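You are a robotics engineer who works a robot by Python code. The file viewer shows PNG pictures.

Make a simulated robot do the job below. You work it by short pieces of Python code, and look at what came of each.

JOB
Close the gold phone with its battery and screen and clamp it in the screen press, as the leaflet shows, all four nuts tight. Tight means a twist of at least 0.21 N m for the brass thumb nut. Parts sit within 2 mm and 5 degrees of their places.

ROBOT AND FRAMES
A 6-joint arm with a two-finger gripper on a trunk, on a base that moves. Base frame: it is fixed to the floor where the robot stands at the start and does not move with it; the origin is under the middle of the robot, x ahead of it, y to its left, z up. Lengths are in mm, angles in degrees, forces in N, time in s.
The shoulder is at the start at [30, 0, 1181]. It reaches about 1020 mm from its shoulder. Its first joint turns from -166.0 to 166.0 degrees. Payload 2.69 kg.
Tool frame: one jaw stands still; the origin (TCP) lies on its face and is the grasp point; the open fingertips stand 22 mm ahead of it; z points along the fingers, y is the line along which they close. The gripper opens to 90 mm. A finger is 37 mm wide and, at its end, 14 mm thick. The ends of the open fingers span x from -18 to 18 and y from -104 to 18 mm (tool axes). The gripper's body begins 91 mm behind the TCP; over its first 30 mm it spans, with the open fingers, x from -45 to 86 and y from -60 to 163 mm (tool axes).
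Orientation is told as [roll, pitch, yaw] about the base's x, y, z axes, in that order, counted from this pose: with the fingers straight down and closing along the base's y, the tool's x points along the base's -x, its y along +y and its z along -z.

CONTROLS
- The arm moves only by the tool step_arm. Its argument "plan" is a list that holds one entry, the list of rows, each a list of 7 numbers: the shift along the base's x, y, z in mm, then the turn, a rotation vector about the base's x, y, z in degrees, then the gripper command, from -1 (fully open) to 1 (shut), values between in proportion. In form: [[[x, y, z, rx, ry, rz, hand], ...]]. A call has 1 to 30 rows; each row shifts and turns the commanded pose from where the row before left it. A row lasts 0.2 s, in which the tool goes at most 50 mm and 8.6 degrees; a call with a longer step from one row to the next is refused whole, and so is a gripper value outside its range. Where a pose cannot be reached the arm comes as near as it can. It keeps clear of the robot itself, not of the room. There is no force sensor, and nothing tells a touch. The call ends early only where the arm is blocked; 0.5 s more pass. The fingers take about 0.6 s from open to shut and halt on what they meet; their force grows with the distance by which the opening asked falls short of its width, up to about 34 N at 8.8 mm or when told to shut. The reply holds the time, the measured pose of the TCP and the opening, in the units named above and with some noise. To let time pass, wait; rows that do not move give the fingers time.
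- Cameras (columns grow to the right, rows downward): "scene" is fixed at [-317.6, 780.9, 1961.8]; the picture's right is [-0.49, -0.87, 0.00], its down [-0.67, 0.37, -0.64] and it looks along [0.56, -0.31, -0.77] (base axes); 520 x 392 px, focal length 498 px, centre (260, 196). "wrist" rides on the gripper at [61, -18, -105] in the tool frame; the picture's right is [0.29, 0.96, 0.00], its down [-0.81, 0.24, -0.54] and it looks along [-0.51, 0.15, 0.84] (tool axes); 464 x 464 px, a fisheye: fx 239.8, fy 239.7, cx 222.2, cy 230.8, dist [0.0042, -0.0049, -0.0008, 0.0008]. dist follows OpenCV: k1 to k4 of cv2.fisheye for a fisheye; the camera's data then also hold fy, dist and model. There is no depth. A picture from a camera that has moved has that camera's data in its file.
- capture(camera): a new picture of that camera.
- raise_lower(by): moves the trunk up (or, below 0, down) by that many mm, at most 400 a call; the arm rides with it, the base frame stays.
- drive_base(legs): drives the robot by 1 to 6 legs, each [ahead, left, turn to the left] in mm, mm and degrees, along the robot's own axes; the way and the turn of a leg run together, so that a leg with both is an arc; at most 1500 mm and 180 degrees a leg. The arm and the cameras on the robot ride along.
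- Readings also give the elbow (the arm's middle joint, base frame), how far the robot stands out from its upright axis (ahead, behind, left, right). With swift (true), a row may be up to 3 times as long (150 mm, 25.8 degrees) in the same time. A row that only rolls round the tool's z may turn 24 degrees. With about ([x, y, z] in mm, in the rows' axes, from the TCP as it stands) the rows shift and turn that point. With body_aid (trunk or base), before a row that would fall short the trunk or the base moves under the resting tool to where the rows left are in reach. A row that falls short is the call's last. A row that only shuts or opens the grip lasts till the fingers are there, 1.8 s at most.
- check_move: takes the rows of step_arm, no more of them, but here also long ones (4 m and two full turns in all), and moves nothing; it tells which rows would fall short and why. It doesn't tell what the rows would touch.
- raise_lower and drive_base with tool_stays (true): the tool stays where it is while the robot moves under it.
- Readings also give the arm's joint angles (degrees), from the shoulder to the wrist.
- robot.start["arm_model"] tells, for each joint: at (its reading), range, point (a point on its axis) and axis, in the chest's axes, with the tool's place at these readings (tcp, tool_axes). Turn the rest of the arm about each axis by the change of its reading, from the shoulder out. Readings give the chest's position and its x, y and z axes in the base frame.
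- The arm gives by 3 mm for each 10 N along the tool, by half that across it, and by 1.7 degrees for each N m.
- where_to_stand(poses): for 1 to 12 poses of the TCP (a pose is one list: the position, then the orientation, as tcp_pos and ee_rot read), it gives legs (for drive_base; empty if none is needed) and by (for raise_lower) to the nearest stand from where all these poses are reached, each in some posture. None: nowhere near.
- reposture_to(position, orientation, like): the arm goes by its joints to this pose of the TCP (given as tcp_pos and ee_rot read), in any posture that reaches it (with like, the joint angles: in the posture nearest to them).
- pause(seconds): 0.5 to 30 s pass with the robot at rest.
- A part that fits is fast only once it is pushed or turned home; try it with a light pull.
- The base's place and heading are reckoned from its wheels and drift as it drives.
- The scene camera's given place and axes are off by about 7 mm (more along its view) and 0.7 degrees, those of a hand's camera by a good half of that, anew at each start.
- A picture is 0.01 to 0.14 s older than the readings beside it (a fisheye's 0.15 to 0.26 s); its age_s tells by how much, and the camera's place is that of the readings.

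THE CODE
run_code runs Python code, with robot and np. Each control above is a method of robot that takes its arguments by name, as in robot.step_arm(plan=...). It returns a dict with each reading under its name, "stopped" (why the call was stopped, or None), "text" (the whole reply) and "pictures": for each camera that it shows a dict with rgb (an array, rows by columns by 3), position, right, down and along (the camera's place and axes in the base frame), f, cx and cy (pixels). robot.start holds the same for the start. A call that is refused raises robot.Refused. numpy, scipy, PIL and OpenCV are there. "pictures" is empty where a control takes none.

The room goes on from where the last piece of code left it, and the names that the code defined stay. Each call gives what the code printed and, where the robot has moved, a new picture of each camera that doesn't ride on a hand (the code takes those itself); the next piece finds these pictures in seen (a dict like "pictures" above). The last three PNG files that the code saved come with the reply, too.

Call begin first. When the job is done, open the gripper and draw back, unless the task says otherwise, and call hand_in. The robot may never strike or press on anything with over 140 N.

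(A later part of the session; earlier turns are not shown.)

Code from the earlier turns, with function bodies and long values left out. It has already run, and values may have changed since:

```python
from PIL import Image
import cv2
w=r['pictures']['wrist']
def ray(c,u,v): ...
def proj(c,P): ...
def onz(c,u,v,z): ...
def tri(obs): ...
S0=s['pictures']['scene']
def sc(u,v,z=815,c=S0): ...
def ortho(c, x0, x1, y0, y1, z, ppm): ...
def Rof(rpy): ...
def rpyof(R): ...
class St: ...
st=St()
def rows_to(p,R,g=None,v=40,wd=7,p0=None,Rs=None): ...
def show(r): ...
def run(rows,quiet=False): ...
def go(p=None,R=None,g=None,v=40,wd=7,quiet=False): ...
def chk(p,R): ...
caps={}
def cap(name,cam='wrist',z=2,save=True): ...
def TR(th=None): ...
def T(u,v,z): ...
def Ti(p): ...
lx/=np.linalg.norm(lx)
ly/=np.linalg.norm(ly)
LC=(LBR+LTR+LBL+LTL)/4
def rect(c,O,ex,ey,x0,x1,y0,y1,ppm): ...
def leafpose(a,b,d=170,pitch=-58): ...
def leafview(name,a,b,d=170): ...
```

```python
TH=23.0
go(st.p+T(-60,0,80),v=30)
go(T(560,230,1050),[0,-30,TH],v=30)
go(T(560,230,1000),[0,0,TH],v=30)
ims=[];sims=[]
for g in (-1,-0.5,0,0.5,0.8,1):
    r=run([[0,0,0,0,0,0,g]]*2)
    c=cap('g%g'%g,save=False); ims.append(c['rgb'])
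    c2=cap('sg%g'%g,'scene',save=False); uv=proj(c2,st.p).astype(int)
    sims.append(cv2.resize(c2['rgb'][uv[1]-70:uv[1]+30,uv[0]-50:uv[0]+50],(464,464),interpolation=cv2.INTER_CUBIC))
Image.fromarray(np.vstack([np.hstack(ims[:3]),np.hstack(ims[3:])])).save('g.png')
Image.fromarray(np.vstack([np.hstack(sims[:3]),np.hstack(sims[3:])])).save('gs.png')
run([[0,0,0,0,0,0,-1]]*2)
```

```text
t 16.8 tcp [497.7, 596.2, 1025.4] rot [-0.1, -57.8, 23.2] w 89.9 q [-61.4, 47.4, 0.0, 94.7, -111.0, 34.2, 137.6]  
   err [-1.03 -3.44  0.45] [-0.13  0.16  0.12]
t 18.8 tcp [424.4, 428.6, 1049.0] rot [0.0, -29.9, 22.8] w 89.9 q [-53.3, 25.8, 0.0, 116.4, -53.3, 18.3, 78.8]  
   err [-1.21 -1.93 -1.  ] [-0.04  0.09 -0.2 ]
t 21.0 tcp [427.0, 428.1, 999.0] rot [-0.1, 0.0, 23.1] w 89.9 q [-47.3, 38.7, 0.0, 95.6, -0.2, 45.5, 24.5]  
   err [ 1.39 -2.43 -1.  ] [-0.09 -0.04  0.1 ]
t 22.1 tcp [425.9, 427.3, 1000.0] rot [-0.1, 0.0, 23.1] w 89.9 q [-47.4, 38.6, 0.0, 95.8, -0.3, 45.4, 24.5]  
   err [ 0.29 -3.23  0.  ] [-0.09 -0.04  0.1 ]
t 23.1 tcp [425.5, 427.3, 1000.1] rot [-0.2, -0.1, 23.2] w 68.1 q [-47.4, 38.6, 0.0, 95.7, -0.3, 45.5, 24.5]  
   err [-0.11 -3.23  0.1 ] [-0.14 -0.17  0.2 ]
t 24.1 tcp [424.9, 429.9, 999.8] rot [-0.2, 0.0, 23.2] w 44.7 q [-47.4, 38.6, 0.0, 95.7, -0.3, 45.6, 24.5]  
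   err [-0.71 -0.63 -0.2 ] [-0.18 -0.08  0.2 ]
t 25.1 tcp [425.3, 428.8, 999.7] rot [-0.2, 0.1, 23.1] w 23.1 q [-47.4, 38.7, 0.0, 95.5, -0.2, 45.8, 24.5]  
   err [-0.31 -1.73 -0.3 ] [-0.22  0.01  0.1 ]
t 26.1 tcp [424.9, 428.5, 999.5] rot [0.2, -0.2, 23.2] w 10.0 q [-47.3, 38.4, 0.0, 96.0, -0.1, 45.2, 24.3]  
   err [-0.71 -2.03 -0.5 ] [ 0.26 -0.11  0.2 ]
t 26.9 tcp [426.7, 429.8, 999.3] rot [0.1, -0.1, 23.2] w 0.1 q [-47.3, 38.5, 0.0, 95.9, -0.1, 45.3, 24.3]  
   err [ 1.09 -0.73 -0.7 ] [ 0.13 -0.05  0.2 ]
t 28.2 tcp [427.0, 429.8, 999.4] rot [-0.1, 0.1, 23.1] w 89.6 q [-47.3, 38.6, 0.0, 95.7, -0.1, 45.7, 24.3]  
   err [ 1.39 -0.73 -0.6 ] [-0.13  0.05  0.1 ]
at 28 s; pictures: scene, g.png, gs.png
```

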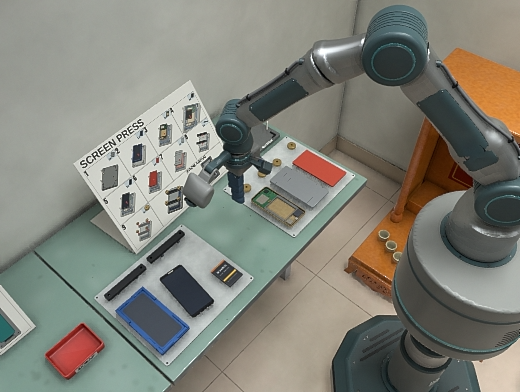

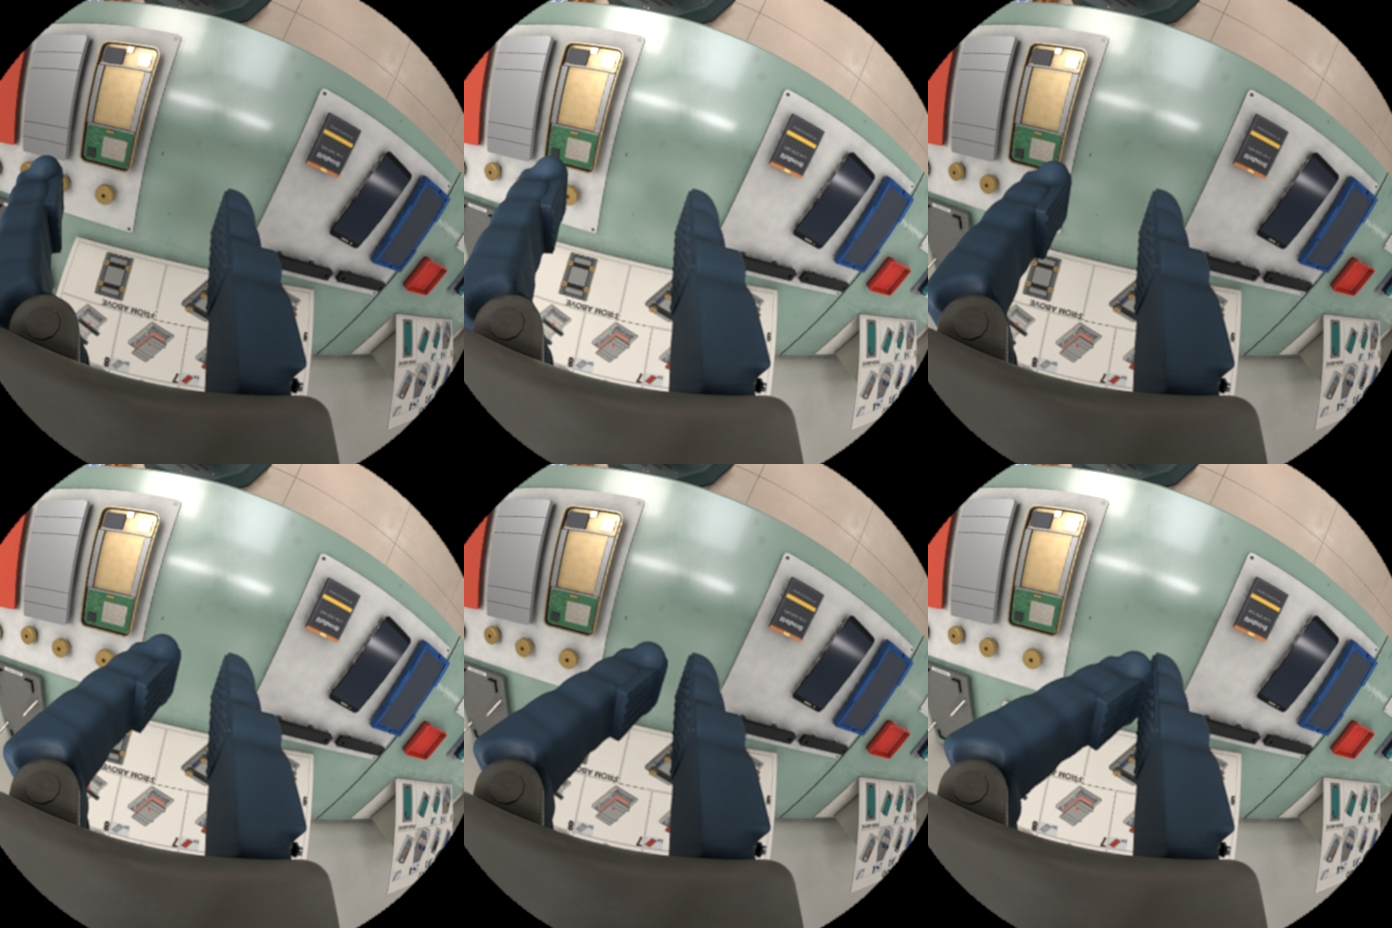

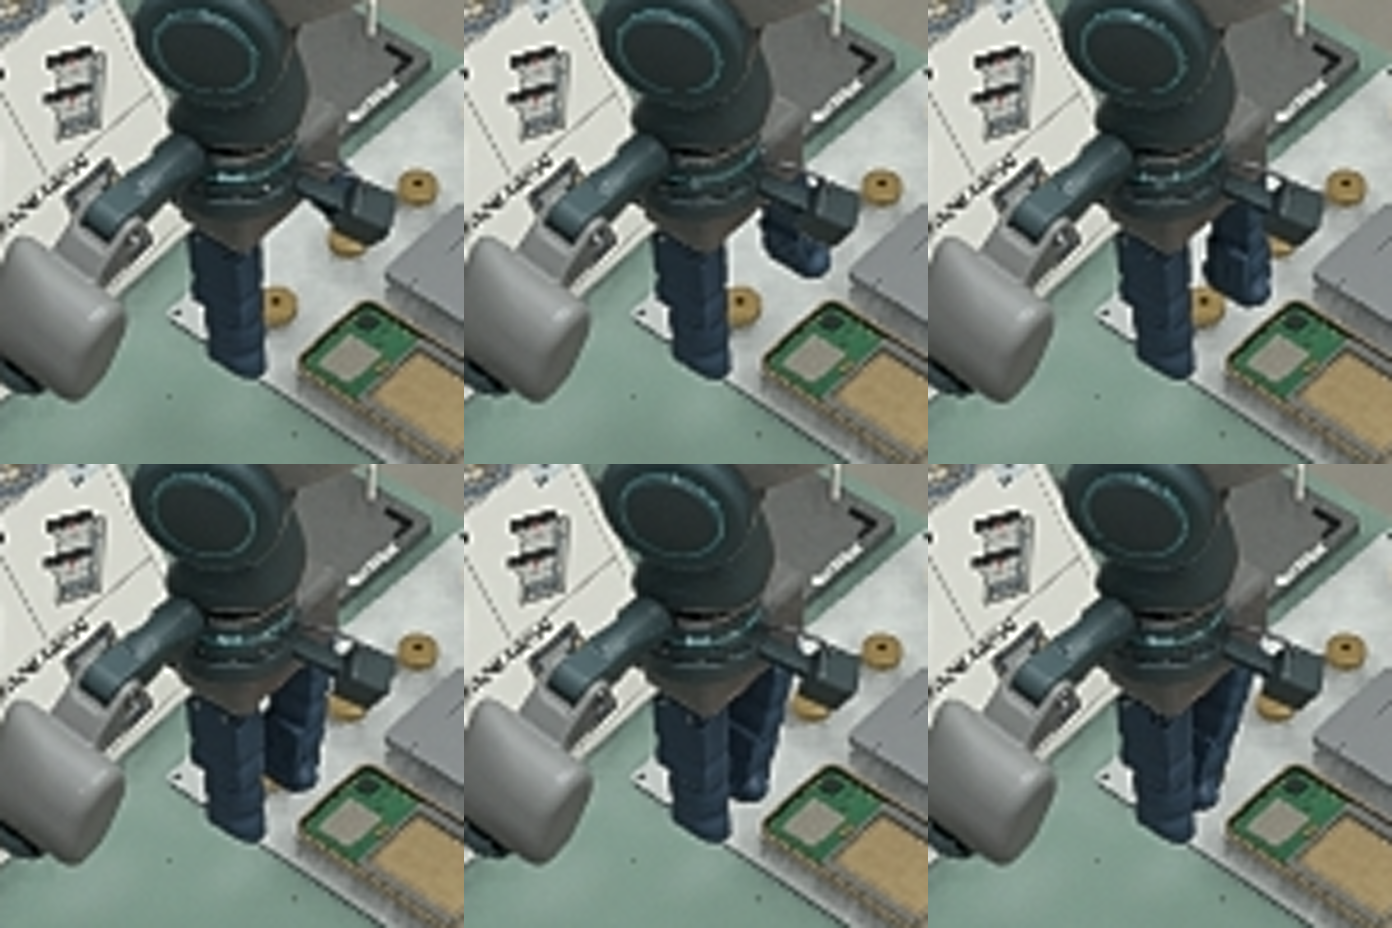

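```python
def gray(c): return cv2.cvtColor(c['rgb'],cv2.COLOR_RGB2GRAY).astype(np.float32)
def shift(a,b,box):
    x0,y0,x1,y1=box
    W=np.eye(2,3,dtype=np.float32)
    cc,W=cv2.findTransformECC(gray(a)[y0:y1,x0:x1],gray(b)[y0:y1,x0:x1],W,cv2.MOTION_TRANSLATION,(3,100,1e-6),None,1)
    return W[:,2]
box=(80,40,170,150)
for k in ['g-1','g-0.5','g0','g0.5','g0.8','g1']:
    print(k,caps[k]['position'],caps[k]['tcp'],shift(caps['g-1'],caps[k],box),proj(caps[k],[462,284,825])-proj(caps['g-1'],[462,284,825]))
a=cap('a',save=False)
for i in range(8):
    r=robot.pause(seconds=0.5); b=cap('b',save=False)
    print(r['time_s'],r['tcp_pos'],r['ee_rot'],r['chest position'],r['robot x, y, heading'],b['position'],shift(a,b,box),proj(b,[462,284,825])-proj(a,[462,284,825]))
```

```text
g-1 [ 377.1  387.2 1106.3] [425.9, 427.3, 1000.0] [ 0. -0.] [0. 0.]
g-0.5 [ 376.9  387.4 1106.4] [425.5, 427.3, 1000.1] [-0.12  1.21] [-0.09  0.31]
g0 [ 377.   387.9 1105.6] [424.9, 429.9, 999.8] [-0.17  1.49] [-1.14  0.85]
g0.5 [ 377.   389.4 1107.7] [425.3, 428.8, 999.7] [0.22 1.24] [-0.92 -0.15]
g0.8 [ 376.8  387.3 1106.4] [424.9, 428.5, 999.5] [-0.57  0.58] [-1.36 -0.26]
g1 [ 376.7  387.4 1106.5] [426.7, 429.8, 999.3] [-0.5   0.32] [-1.37  0.04]
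28.7 [427.0, 429.8, 999.4] [-0.1, 0.1, 23.1] [2.3, 2.5, 1180.0] [4.9, 1.9, -0.0] [ 377.2  387.7 1107.8] [0.64 0.26] [ 0.01 -0.02]
29.2 [427.0, 429.8, 999.3] [-0.1, 0.1, 23.1] [2.3, 2.5, 1180.0] [4.9, 1.9, -0.0] [ 377.1  387.7 1107.8] [0.61 0.28] [-0.03  0.04]
29.7 [427.0, 429.8, 999.4] [-0.1, 0.1, 23.1] [2.3, 2.5, 1180.0] [4.9, 1.9, -0.0] [ 377.1  387.8 1107.8] [0.61 0.27] [-0.09 -0.  ]
30.2 [427.0, 429.8, 999.4] [-0.1, 0.1, 23.1] [2.3, 2.5, 1180.0] [4.9, 1.9, -0.0] [ 377.1  387.8 1107.8] [0.61 0.26] [-0.09 -0.  ]
30.8 [427.0, 429.8, 999.4] [-0.1, 0.1, 23.1] [2.3, 2.5, 1180.0] [4.9, 1.9, -0.0] [ 377.1  387.8 1107.8] [0.63 0.27] [-0.09 -0.  ]
31.3 [427.0, 429.8, 999.4] [-0.1, 0.1, 23.1] [2.3, 2.5, 1180.0] [4.9, 1.9, -0.0] [ 377.1  387.8 1107.8] [0.61 0.25] [-0.09 -0.  ]
31.8 [427.0, 429.8, 999.4] [-0.1, 0.1, 23.1] [2.3, 2.5, 1180.0] [4.9, 1.9, -0.0] [ 377.1  387.8 1107.8] [0.6  0.26] [-0.09 -0.  ]
32.3 [427.0, 429.8, 999.4] [-0.1, 0.1, 23.1] [2.3, 2.5, 1180.0] [4.9, 1.9, -0.0] [ 377.1  387.8 1107.8] [0.61 0.25] [-0.09 -0.  ]
at 32 s; pictures: scene
```

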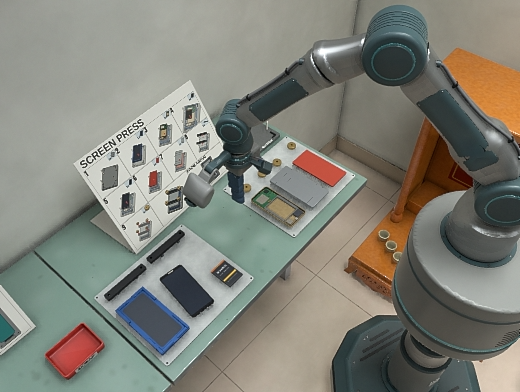

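```python
a=cap('a',save=False); r0=r
Pq=np.array([462,284,825.])
def camfrom(r):
    R=Rof(r['ee_rot']); return np.array(r['tcp_pos']),R
p0,Ra=camfrom(r0)
Xc=np.array([a['right'],a['down'],a['along']])@Ra; tc=(a['position']-p0)@Ra
print(Xc,tc)
def synth(r,c):
    p,R=camfrom(r); d=dict(c); d['position']=p+R@tc; A=Xc@R.T; d['right'],d['down'],d['along']=A; return d
for i in range(10):
    r1=run([[0,0,0,0,0,0,-1]],True); r=robot.pause(seconds=0.5); b=cap('b',save=False)
    p,R=camfrom(r)
    print(r1['tcp_pos'],r['tcp_pos'],r['ee_rot'],r['chest position'],'camInTool',(b['position']-p)@R,'meas',shift(a,b,box),'predcam',proj(b,Pq)-proj(a,Pq),'predtcp',proj(synth(r,b),Pq)-proj(a,Pq))
```

```text
[[ 0.29  0.96  0.  ]
 [-0.81  0.24 -0.54]
 [-0.51  0.15  0.84]] [  62.57  -19.24 -108.26]
[427.0, 429.8, 999.4] [427.0, 429.8, 999.4] [-0.1, 0.1, 23.1] [2.3, 2.5, 1180.0] camInTool [  62.51  -19.38 -108.26] meas [0.01 0.03] predcam [ 0.1  -0.03] predtcp [-0.  0.]
[427.0, 429.8, 999.4] [427.0, 429.8, 999.4] [-0.1, 0.1, 23.1] [2.3, 2.5, 1180.0] camInTool [  62.57  -19.24 -108.26] meas [0.01 0.01] predcam [0. 0.] predtcp [-0.  0.]
[427.0, 429.8, 999.4] [427.0, 429.8, 999.4] [-0.1, 0.1, 23.1] [2.3, 2.5, 1180.0] camInTool [  62.61  -19.34 -108.26] meas [0.02 0.01] predcam [0.06 0.04] predtcp [-0.  0.]
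[427.0, 429.8, 999.4] [427.0, 429.8, 999.4] [-0.1, 0.1, 23.1] [2.3, 2.5, 1180.0] camInTool [  62.57  -19.24 -108.26] meas [0.01 0.  ] predcam [0. 0.] predtcp [-0.  0.]
[427.0, 429.8, 999.4] [427.0, 429.8, 999.4] [-0.1, 0.1, 23.1] [2.3, 2.5, 1180.0] camInTool [  62.61  -19.34 -108.26] meas [0.01 0.02] predcam [0.06 0.04] predtcp [-0.  0.]
[427.0, 429.8, 999.4] [427.0, 429.8, 999.4] [-0.1, 0.1, 23.1] [2.3, 2.5, 1180.0] camInTool [  62.57  -19.24 -108.26] meas [0.   0.03] predcam [0. 0.] predtcp [-0.  0.]
[427.0, 429.8, 999.4] [427.0, 429.8, 999.4] [-0.1, 0.1, 23.1] [2.3, 2.5, 1180.0] camInTool [  62.61  -19.34 -108.26] meas [0.   0.03] predcam [0.06 0.04] predtcp [-0.  0.]
[427.0, 429.8, 999.4] [427.0, 429.8, 999.4] [-0.1, 0.1, 23.1] [2.3, 2.5, 1180.0] camInTool [  62.57  -19.24 -108.26] meas [-0.  0.] predcam [0. 0.] predtcp [-0.  0.]
[427.0, 429.8, 999.4] [427.0, 429.8, 999.4] [-0.1, 0.1, 23.1] [2.3, 2.5, 1180.0] camInTool [  62.57  -19.24 -108.26] meas [-0.01  0.03] predcam [0. 0.] predtcp [-0.  0.]
[427.0, 429.8, 999.4] [427.0, 429.8, 999.4] [-0.1, 0.1, 23.1] [2.3, 2.5, 1180.0] camInTool [  62.61  -19.34 -108.26] meas [0.01 0.02] predcam [0.06 0.04] predtcp [-0.  0.]
at 40 s; pictures: scene
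```

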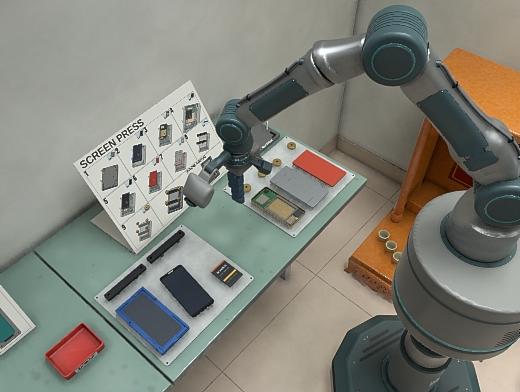

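```python
for i in range(10):
    r1=run([[0,0,0,0,0,0,-1+0.15*((i+1)%2)]],True); r=robot.pause(seconds=1); b=cap('b',save=False)
    p,R=camfrom(r)
    print(r1['tcp_pos'],r['tcp_pos'],r['ee_rot'],r['joint angles'],'cam',b['position'],'meas',shift(a,b,box),'predcam',proj(b,Pq)-proj(a,Pq),'predtcp',proj(synth(r,b),Pq)-proj(a,Pq))
print(st.p)
```

```text
[426.9, 429.8, 999.3] [426.9, 429.8, 999.2] [-0.1, 0.2, 23.1] [-47.3, 38.6, 0.0, 95.6, -0.1, 45.8, 24.3] cam [ 377.1  387.9 1107.8] meas [-0.04  0.29] predcam [-0.    0.26] predtcp [-0.14  0.32]
[426.6, 428.6, 999.2] [426.5, 428.7, 999.2] [0.2, -0.1, 23.1] [-47.2, 38.5, 0.0, 95.9, 0.1, 45.2, 24.1] cam [ 376.4  387.  1105.6] meas [-0.74 -1.06] predcam [-1.46 -0.26] predtcp [-0.47  0.27]
[426.4, 428.6, 999.6] [426.5, 428.7, 999.6] [0.1, 0.0, 23.1] [-47.3, 38.5, 0.0, 95.9, 0.1, 45.3, 24.1] cam [ 376.9  386.8 1105.7] meas [-0.73 -0.2 ] predcam [-1.24  0.02] predtcp [-0.06  0.5 ]
[425.9, 429.5, 999.8] [425.8, 429.5, 999.8] [0.0, 0.0, 23.2] [-47.3, 38.6, 0.0, 95.8, 0.1, 45.4, 24.1] cam [ 376.4  387.  1104.3] meas [-0.68 -0.53] predcam [-1.82  0.25] predtcp [-0.39  0.46]
[425.6, 429.5, 999.8] [425.6, 429.5, 999.8] [0.0, 0.1, 23.2] [-47.3, 38.6, 0.0, 95.7, 0.1, 45.5, 24.1] cam [ 376.3  387.1 1104.4] meas [-0.66 -0.21] predcam [-1.84  0.58] predtcp [-0.5   0.84]
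[426.2, 429.6, 1000.3] [426.2, 429.7, 1000.3] [-0.1, 0.2, 23.1] [-47.2, 38.7, 0.0, 95.5, 0.1, 45.7, 24.1] cam [ 377.   388.5 1106.2] meas [-0.34 -0.45] predcam [-1.63  0.22] predtcp [0.01 0.77]
[425.4, 429.5, 999.8] [425.4, 429.5, 999.8] [-0.1, 0.2, 23.1] [-47.3, 38.7, 0.0, 95.6, 0.1, 45.7, 24.1] cam [ 376.6  388.  1105.8] meas [-0.63  0.4 ] predcam [-1.63  0.96] predtcp [-0.37  1.43]
[425.9, 429.5, 1000.3] [425.9, 429.5, 1000.3] [0.2, -0.1, 23.2] [-47.2, 38.5, 0.0, 95.9, 0.3, 45.2, 23.9] cam [ 377.9  387.6 1105.9] meas [-1.01 -0.86] predcam [-1.96 -1.02] predtcp [-0.76  0.09]
[425.7, 429.5, 1000.3] [425.7, 429.5, 1000.3] [0.2, 0.0, 23.1] [-47.2, 38.6, 0.0, 95.8, 0.3, 45.4, 23.9] cam [ 376.5  387.5 1106.6] meas [-0.99 -0.35] predcam [-1.94  0.33] predtcp [-0.93  0.67]
[425.4, 429.5, 1000.2] [425.5, 429.5, 1000.3] [0.2, 0.0, 23.1] [-47.2, 38.6, 0.0, 95.7, 0.3, 45.6, 23.9] cam [ 376.4  387.5 1106.7] meas [-0.97 -0.01] predcam [-1.87  0.7 ] predtcp [-1.02  0.8 ]
[ 425.61  430.53 1000.  ]
at 57 s; pictures: scene
```

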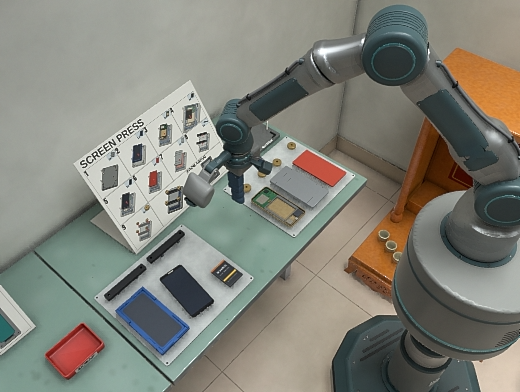

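```python
TH=21.0
im=cv2.resize(S0['rgb'],(1560,1176),interpolation=cv2.INTER_CUBIC)
def poly(im,c,pts,z=3,col=(255,0,0),closed=True,th=1):
    uv=(proj(c,np.array(pts))+0.5)*z-0.5
    cv2.polylines(im,[np.round(uv*16).astype(np.int32)],closed,col,th,cv2.LINE_AA,4)
an=np.linspace(0,2*np.pi,80)
for rr,z,col in [(270,120,(255,0,0)),(270,0,(255,0,255)),(170,950,(0,255,0)),(170,750,(0,0,255))]:
    poly(im,S0,np.stack([rr*np.cos(an),rr*np.sin(an),z+0*an],1),col=col)
Image.fromarray(im).save('o.png')
for a in [(1013,412),(1075,0)]:
    print(Ti(sc(*a,z=80)))
print(tri([(S0,1013/3,412/3),(w,238/2,432/2)]), Ti(tri([(S0,1013/3,412/3),(w,238/2,432/2)])[0]))
print('leg',Ti(sc(855,838,0)),Ti(onz(w,503/2,315/2,0)))
print('shrine',Ti(sc(1040,812,0)),Ti(onz(w,422/2,250/2,100)), Ti(tri([(S0,1243/3,265/3),(w,158/2,405/2)])[0]))
for n,a in dict(tc=(1101,538),tfl=(520,1150),tbl=(105,752),tbr=(700,315),press=(745,392),leafL=(408,762),leafR=(702,495),red=(958,505),plate=(897,560),phone=(835,620),batt=(680,820),screen=(560,872),mould=(458,960),bar1=(497,738),bar2=(376,846),redtray=(225,1050),gap=(620,640)).items(): print(n,Ti(sc(*a,z=825)))
```

```text
[ 939.47 -967.48   80.  ]
[ 1649.95 -2288.28    80.  ]
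(array([1152.61, -519.96,  145.19]), [12.37, 12.37]) [ 889.72 -898.49  145.19]
leg [ 639.34 -118.77   -0.  ] [ 658.38 -141.97    0.  ]
shrine [ 450.63 -334.97    0.  ] [ 455.95 -336.35  100.  ] [ 458.45 -548.74  898.25]
tc [ 386.47 -152.78  825.  ]
tfl [391.77 660.56 825.  ]
tbl [943.32 651.77 825.  ]
tbr [ 936.57 -153.04  825.  ]
press [809.35 -86.11 825.  ]
leafL [723.09 482.48 825.  ]
leafR [740.56  63.15 825.  ]
red [525.8  -96.98 825.  ]
plate [528.87   4.69 825.  ]
phone [528.61 105.72 825.  ]
batt [492.91 369.81 825.  ]
screen [537.27 473.81 825.  ]
mould [543.59 585.15 825.  ]
bar1 [680.37 412.82 825.  ]
bar2 [678.18 558.04 825.  ]
redtray [627.58 754.97 825.  ]
gap [672.79 258.05 825.  ]
at 57 s; pictures: o.png
```

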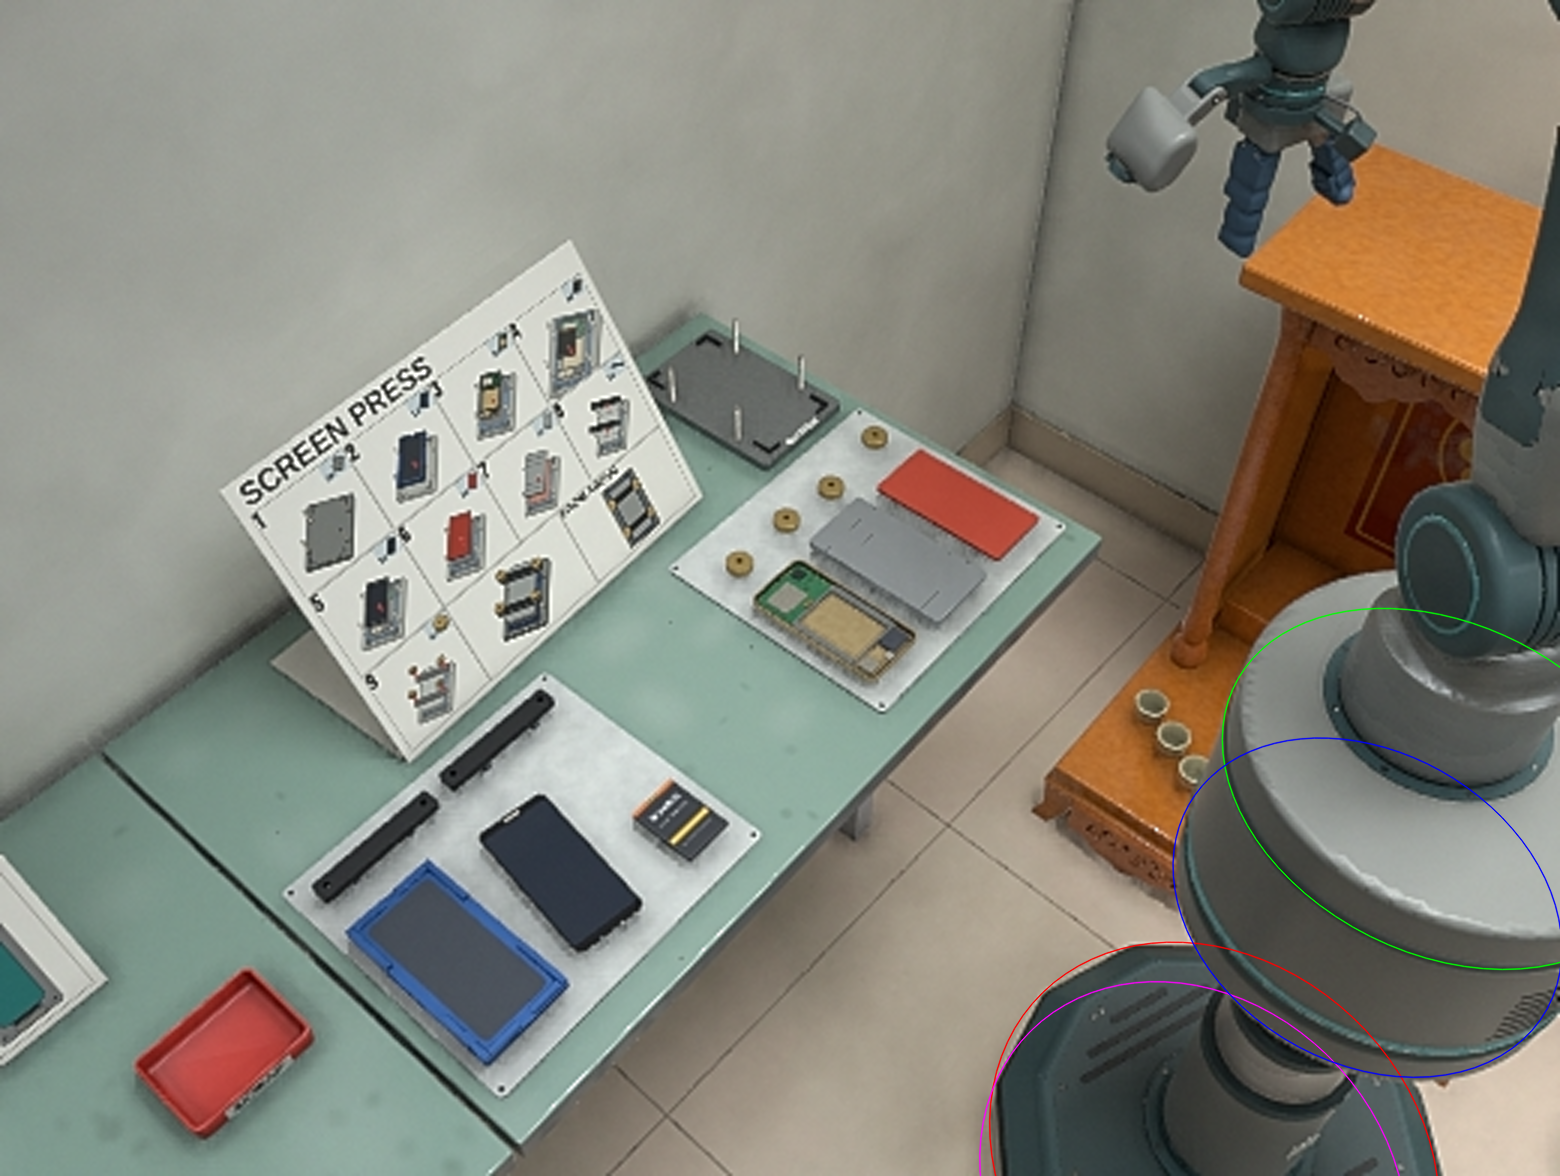

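```python
go(np.array([430,0,1100.]),[0,0,0])
tg=T(160,80,0)
r=robot.drive_base(legs=[[float(tg[0]-4.9),float(tg[1]-1.9),0],[0,0,21]]); print(r['text'])
def sync(r):
    st.last=r; st.p=np.array(r['tcp_pos']); st.R=Rof(r['ee_rot'])
sync(r)
for p in [(865,-140,860),(865,-140,1000),(678,558,840),(678,558,950),(543,630,840),(543,630,950)]:
    chk(T(*p),[0,0,TH])
```

```text
t 60.7 tcp [431.5, -2.3, 1100.3] rot [0.2, 0.1, -0.1] w 89.8 q [0.3, 9.6, 0.0, 125.0, 0.2, 45.4, -0.4]  
   err [ 1.5 -2.3  0.3] [ 0.2  0.1 -0.1]
time_s: 63.4
tcp_pos: [522.5, 285.2, 1100.1]
ee_rot: [0.2, 0.1, 20.7]
width: 89.8
joint angles: [0.3, 9.7, 0.0, 125.1, 0.2, 45.2, -0.4]
elbow: [246.1, 182.3, 1577.0]
trunk travel left (down, up): [-250.0, 290.0]
robot x, y, heading: [116.7, 128.0, 20.8]
stands out: [488.0, 270.0, 270.0, 270.0]
chest position: [120.3, 132.8, 1180.1]
chest axes: [[0.9349, 0.355, -0.0021], [-0.355, 0.9349, 0.0001], [0.002, 0.0006, 1.0]]
every row is in reach
every row is in reach
every row is in reach
every row is in reach
every row is in reach
every row is in reach
at 63 s; pictures: scene
```

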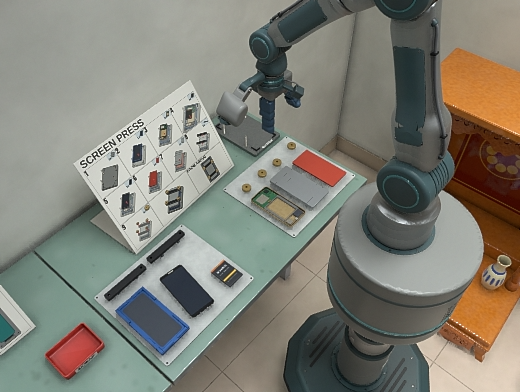

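```python
survey=[]
def snap(name=None,save=False,z=2,wait=0.5):
    r=robot.pause(seconds=wait); st.last=r
    name=name or 's%d'%len(survey)
    c=cap(name,save=save,z=z); c['name']=name; c['w']=r['width']; c['cmd']=(st.p.copy(),st.R.copy()); c['q']=r['joint angles']
    survey.append(c); return c
def gt(u,v,z,yaw=0,pitch=0,roll=0,**k):
    return go(T(u,v,z),[roll,pitch,TH+yaw],**k)
def sheet(cs,name,n=3,z=1):
    ims=[c['rgb'] if isinstance(c,dict) else c for c in cs]
    while len(ims)%n: ims.append(np.zeros_like(ims[0]))
    im=np.vstack([np.hstack(ims[i:i+n]) for i in range(0,len(ims),n)])
    if z!=1: im=cv2.resize(im,None,fx=z,fy=z,interpolation=cv2.INTER_CUBIC)
    Image.fromarray(im).save(name+'.png')
for v in (-100,0,100,200,300,400,500,600):
    gt(620,v,930,quiet=True); snap()
gt(650,500,900,quiet=True); snap()
sheet(survey,'o')
```

```text
at 80 s; pictures: scene, o.png
```

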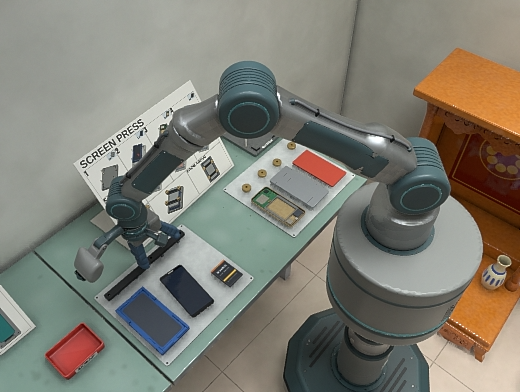

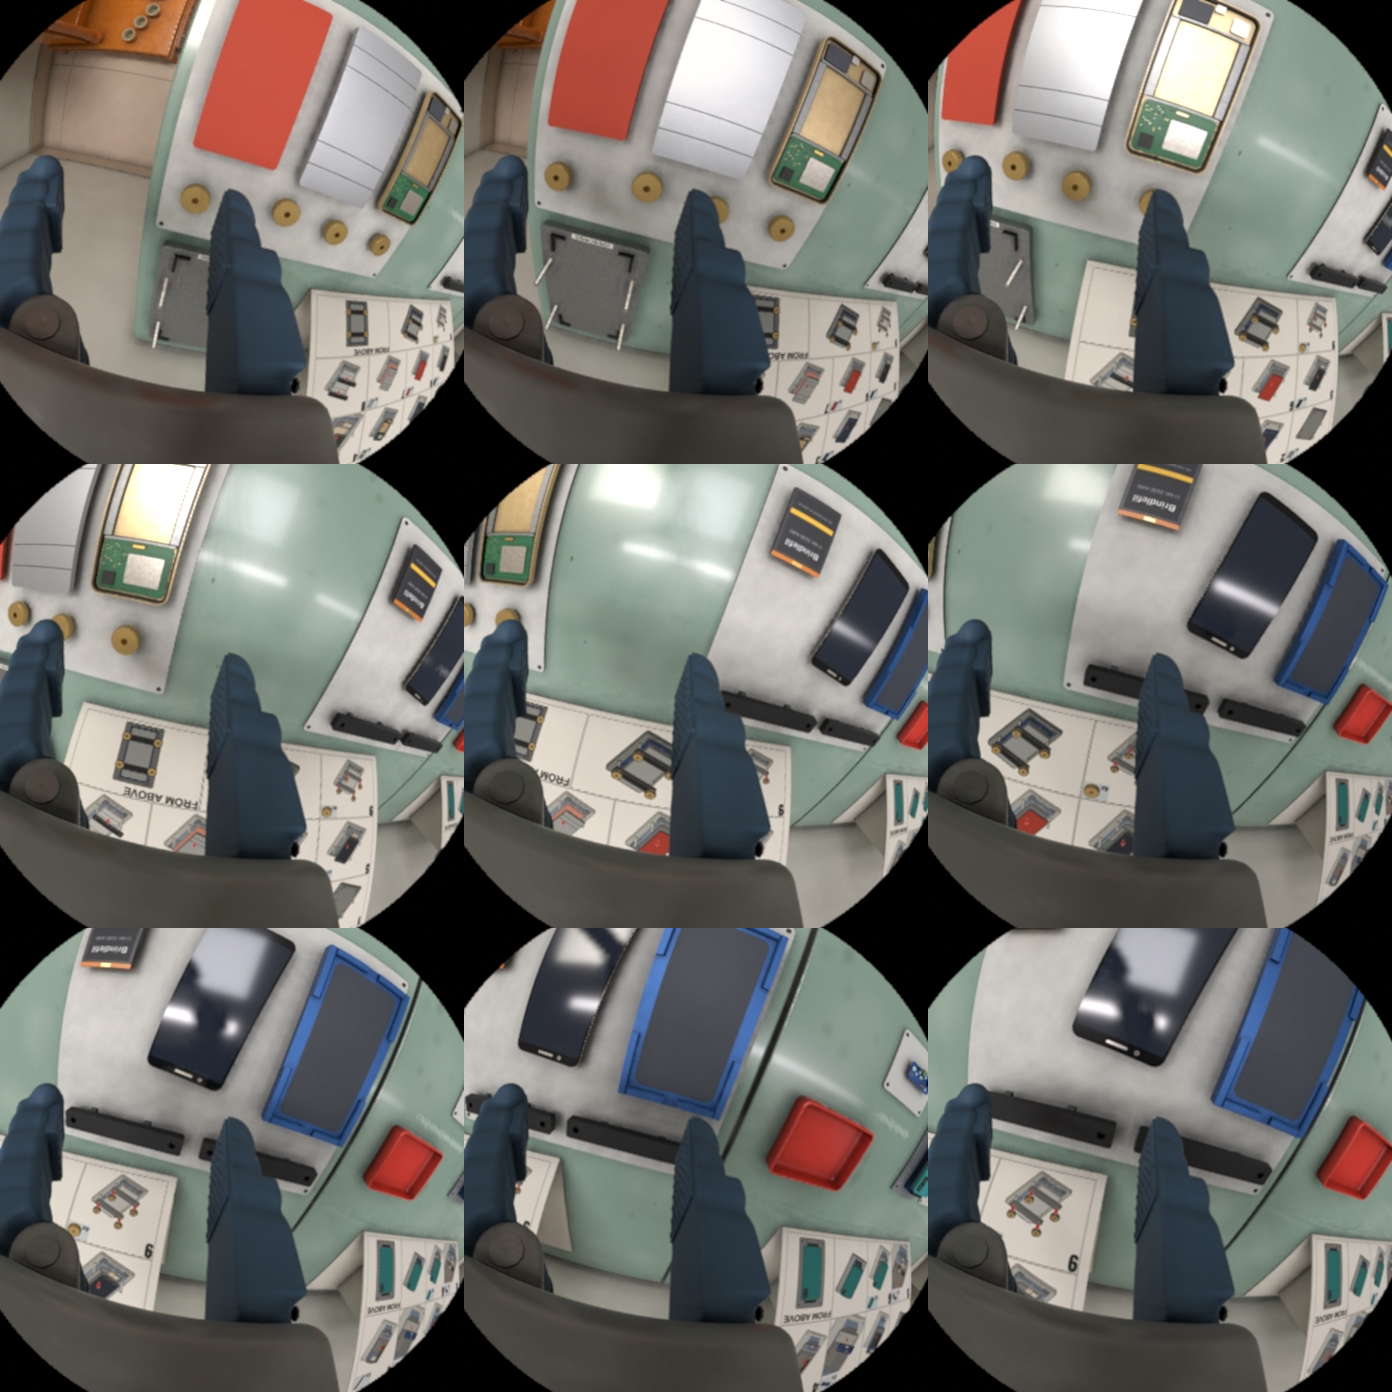

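```python
n0=len(survey)
gt(620,560,930,quiet=True)
for v in (570,470,370,250,130,20,-90):
    gt(510,v,890,quiet=True); snap()
for v in (-60,100):
    gt(560,v,900,quiet=True); snap()
sheet(survey[n0:],'o')
```

```text
at 96 s; pictures: scene, o.png
```

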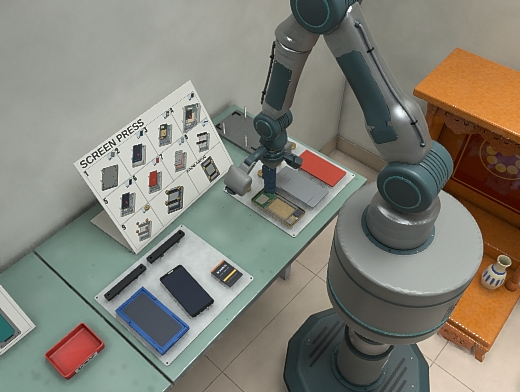

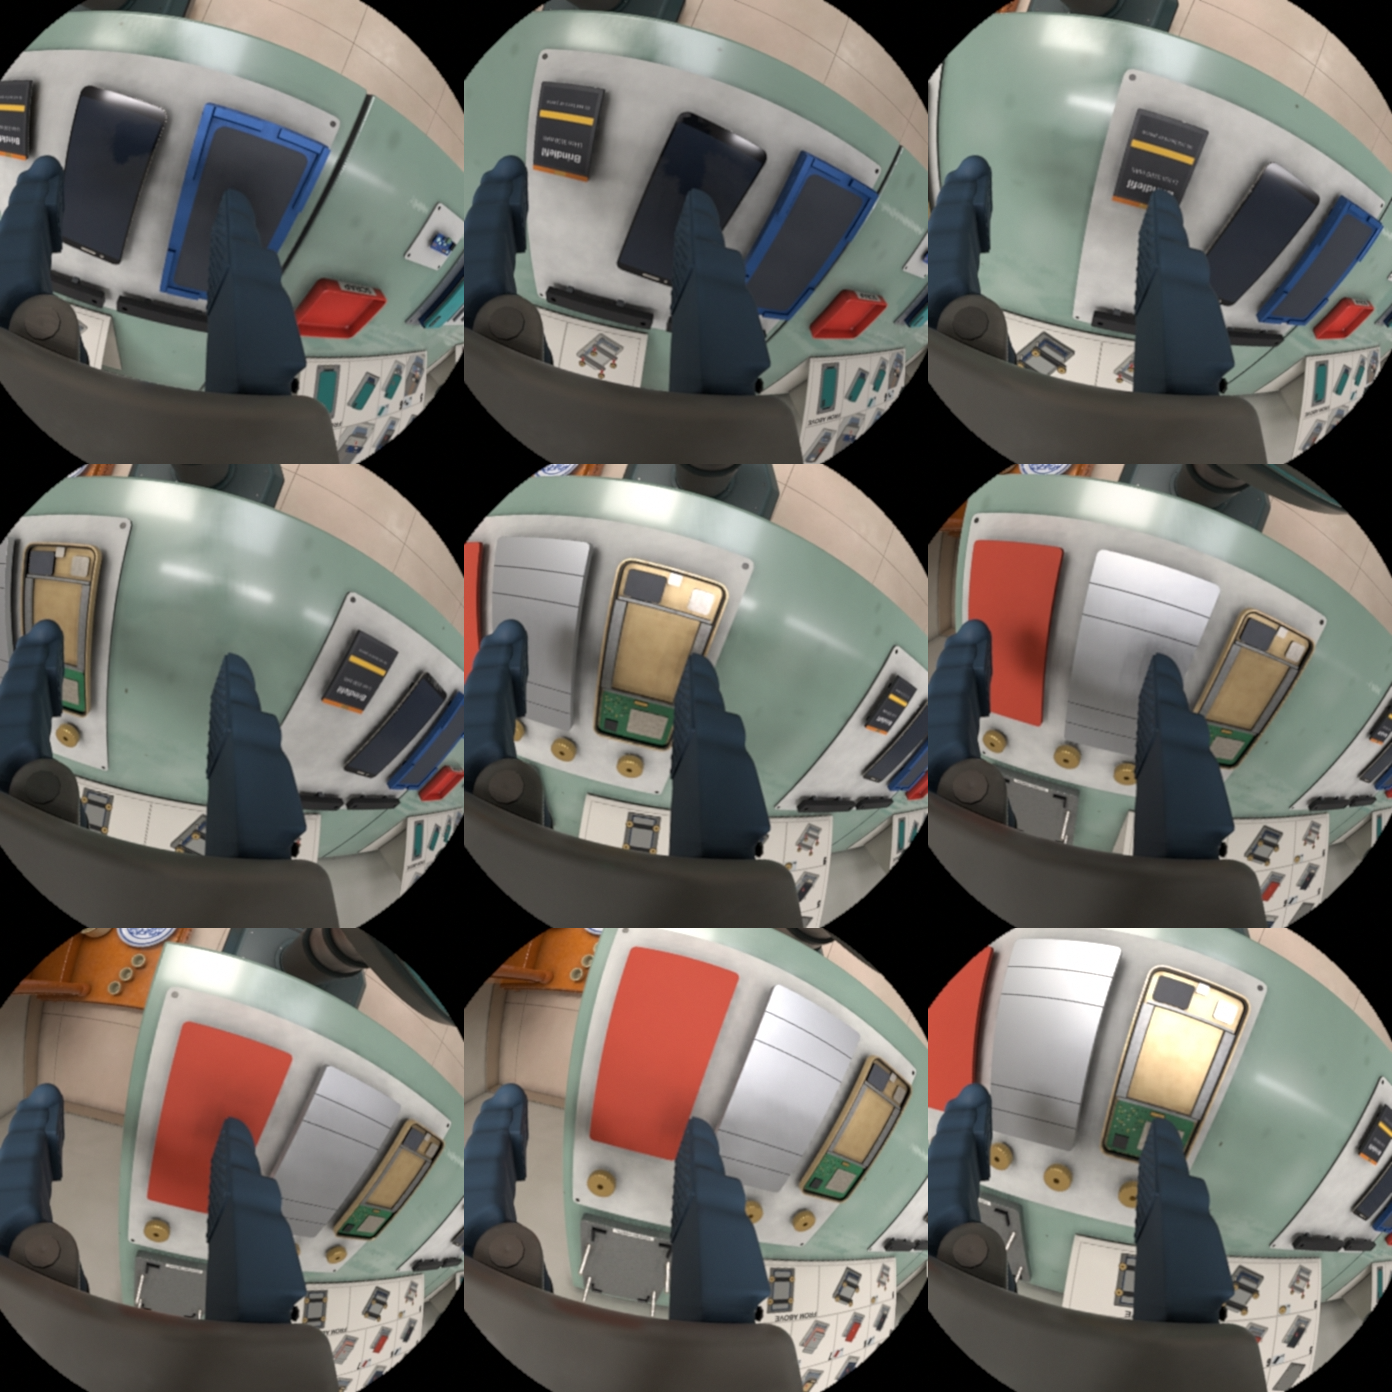

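```python
gt(540,100,1000,quiet=True)
r=robot.drive_base(legs=[[20,95,0]]); sync(r); print(r['text']); print(Ti(r['chest position']))
nA=len(survey)
for (u,v,z,yaw) in [(580,230,930,0),(560,150,920,-45),(540,130,920,-90),(540,20,920,-90),(560,40,910,-135),(540,60,910,-175),(540,-60,910,-180),(620,-20,910,-180),(680,-100,930,-180)]:
    gt(u,v,z,yaw,quiet=True); c=snap(); print(c['q'])
sheet(survey[nA:],'o')
```

```text
time_s: 98.7
tcp_pos: [455.0, 384.4, 1001.3]
ee_rot: [-0.1, -0.1, 21.0]
width: 89.8
joint angles: [-3.4, 16.3, 0.0, 137.6, -0.1, 25.9, 3.1]
elbow: [267.7, 301.0, 1559.8]
trunk travel left (down, up): [-250.0, 290.0]
robot x, y, heading: [99.8, 231.0, 20.9]
stands out: [438.0, 270.0, 270.0, 270.0]
chest position: [104.3, 230.2, 1181.0]
chest axes: [[0.9356, 0.353, -0.0023], [-0.353, 0.9356, -0.0004], [0.002, 0.0012, 1.0]]
[ 179.87  177.53 1181.  ]
[-8.3, 29.1, 0.0, 135.0, -0.2, 15.7, 8.2]
[4.2, 28.8, 0.0, 138.8, 0.4, 12.0, 40.0]
[8.1, 27.9, 0.0, 141.7, 1.3, 10.2, 80.5]
[25.2, 29.7, 0.0, 136.5, -0.4, 13.7, 65.0]
[21.0, 32.0, 0.0, 134.0, -0.3, 14.1, 113.8]
[19.3, 30.6, 0.0, 138.6, -0.2, 10.9, 155.6]
[35.1, 33.8, 0.0, 129.4, -0.7, 16.8, 145.3]
[25.5, 37.0, 0.0, 121.0, -0.5, 22.1, 154.7]
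[30.3, 42.0, 0.0, 103.8, -0.3, 34.2, 149.7]
at 116 s; pictures: scene, o.png
```

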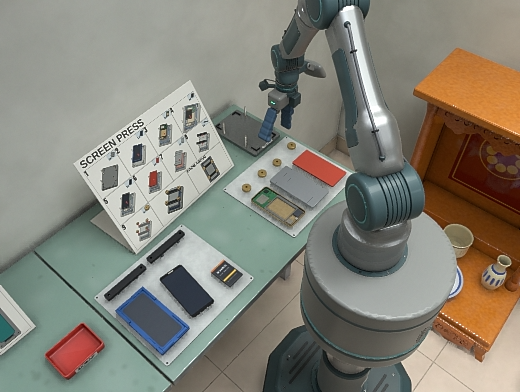

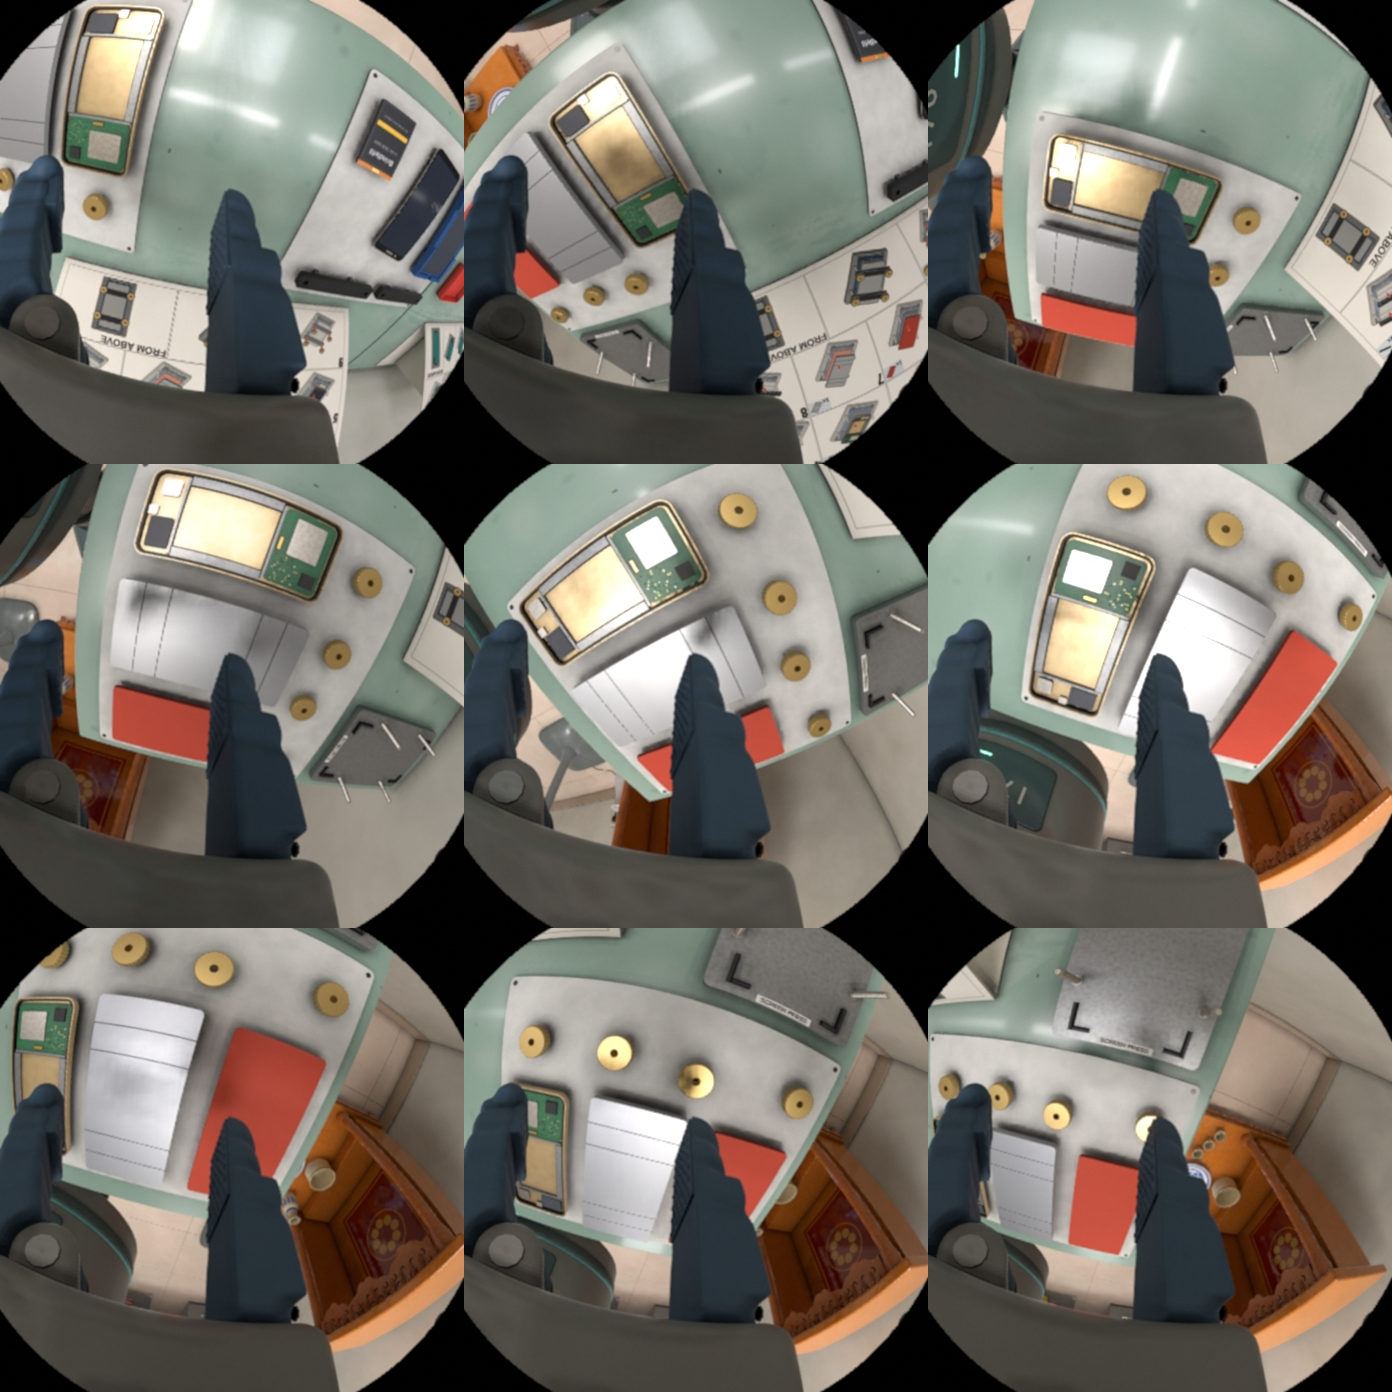

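```python
r=robot.raise_lower(by=-70,tool_stays=True); sync(r); show(r)
n0=len(survey)
for (u,v,z,yaw) in [(740,-130,930,-180),(780,-90,930,-180),(810,-130,920,-180),(810,-180,920,-180),(780,-150,990,-180),(800,-130,905,-180)]:
    gt(u,v,z,yaw,quiet=True); c=snap(); print(c['q'])
sheet(survey[n0:],'o')
Image.fromarray(survey[-1]['rgb']).resize((1392,1392),Image.LANCZOS).save('p.png')
```

```text
t 118.2 tcp [670.2, 146.4, 927.5] rot [0.0, -0.2, -159.2] w 89.8 q [30.3, 35.0, 0.0, 103.2, -0.3, 41.8, 149.7]  
[29.2, 42.1, 0.0, 88.9, 0.1, 48.6, 150.4]
[24.4, 44.1, 0.0, 85.1, 0.1, 50.4, 155.2]
[26.5, 50.5, 0.0, 73.9, 0.1, 55.2, 153.1]
[30.1, 53.8, 0.0, 67.1, 0.1, 58.8, 149.5]
[29.4, 43.3, 0.0, 75.9, 0.1, 60.4, 150.3]
[26.9, 50.5, 0.0, 76.1, 0.1, 53.0, 152.7]
at 127 s; pictures: scene, o.png, p.png
```

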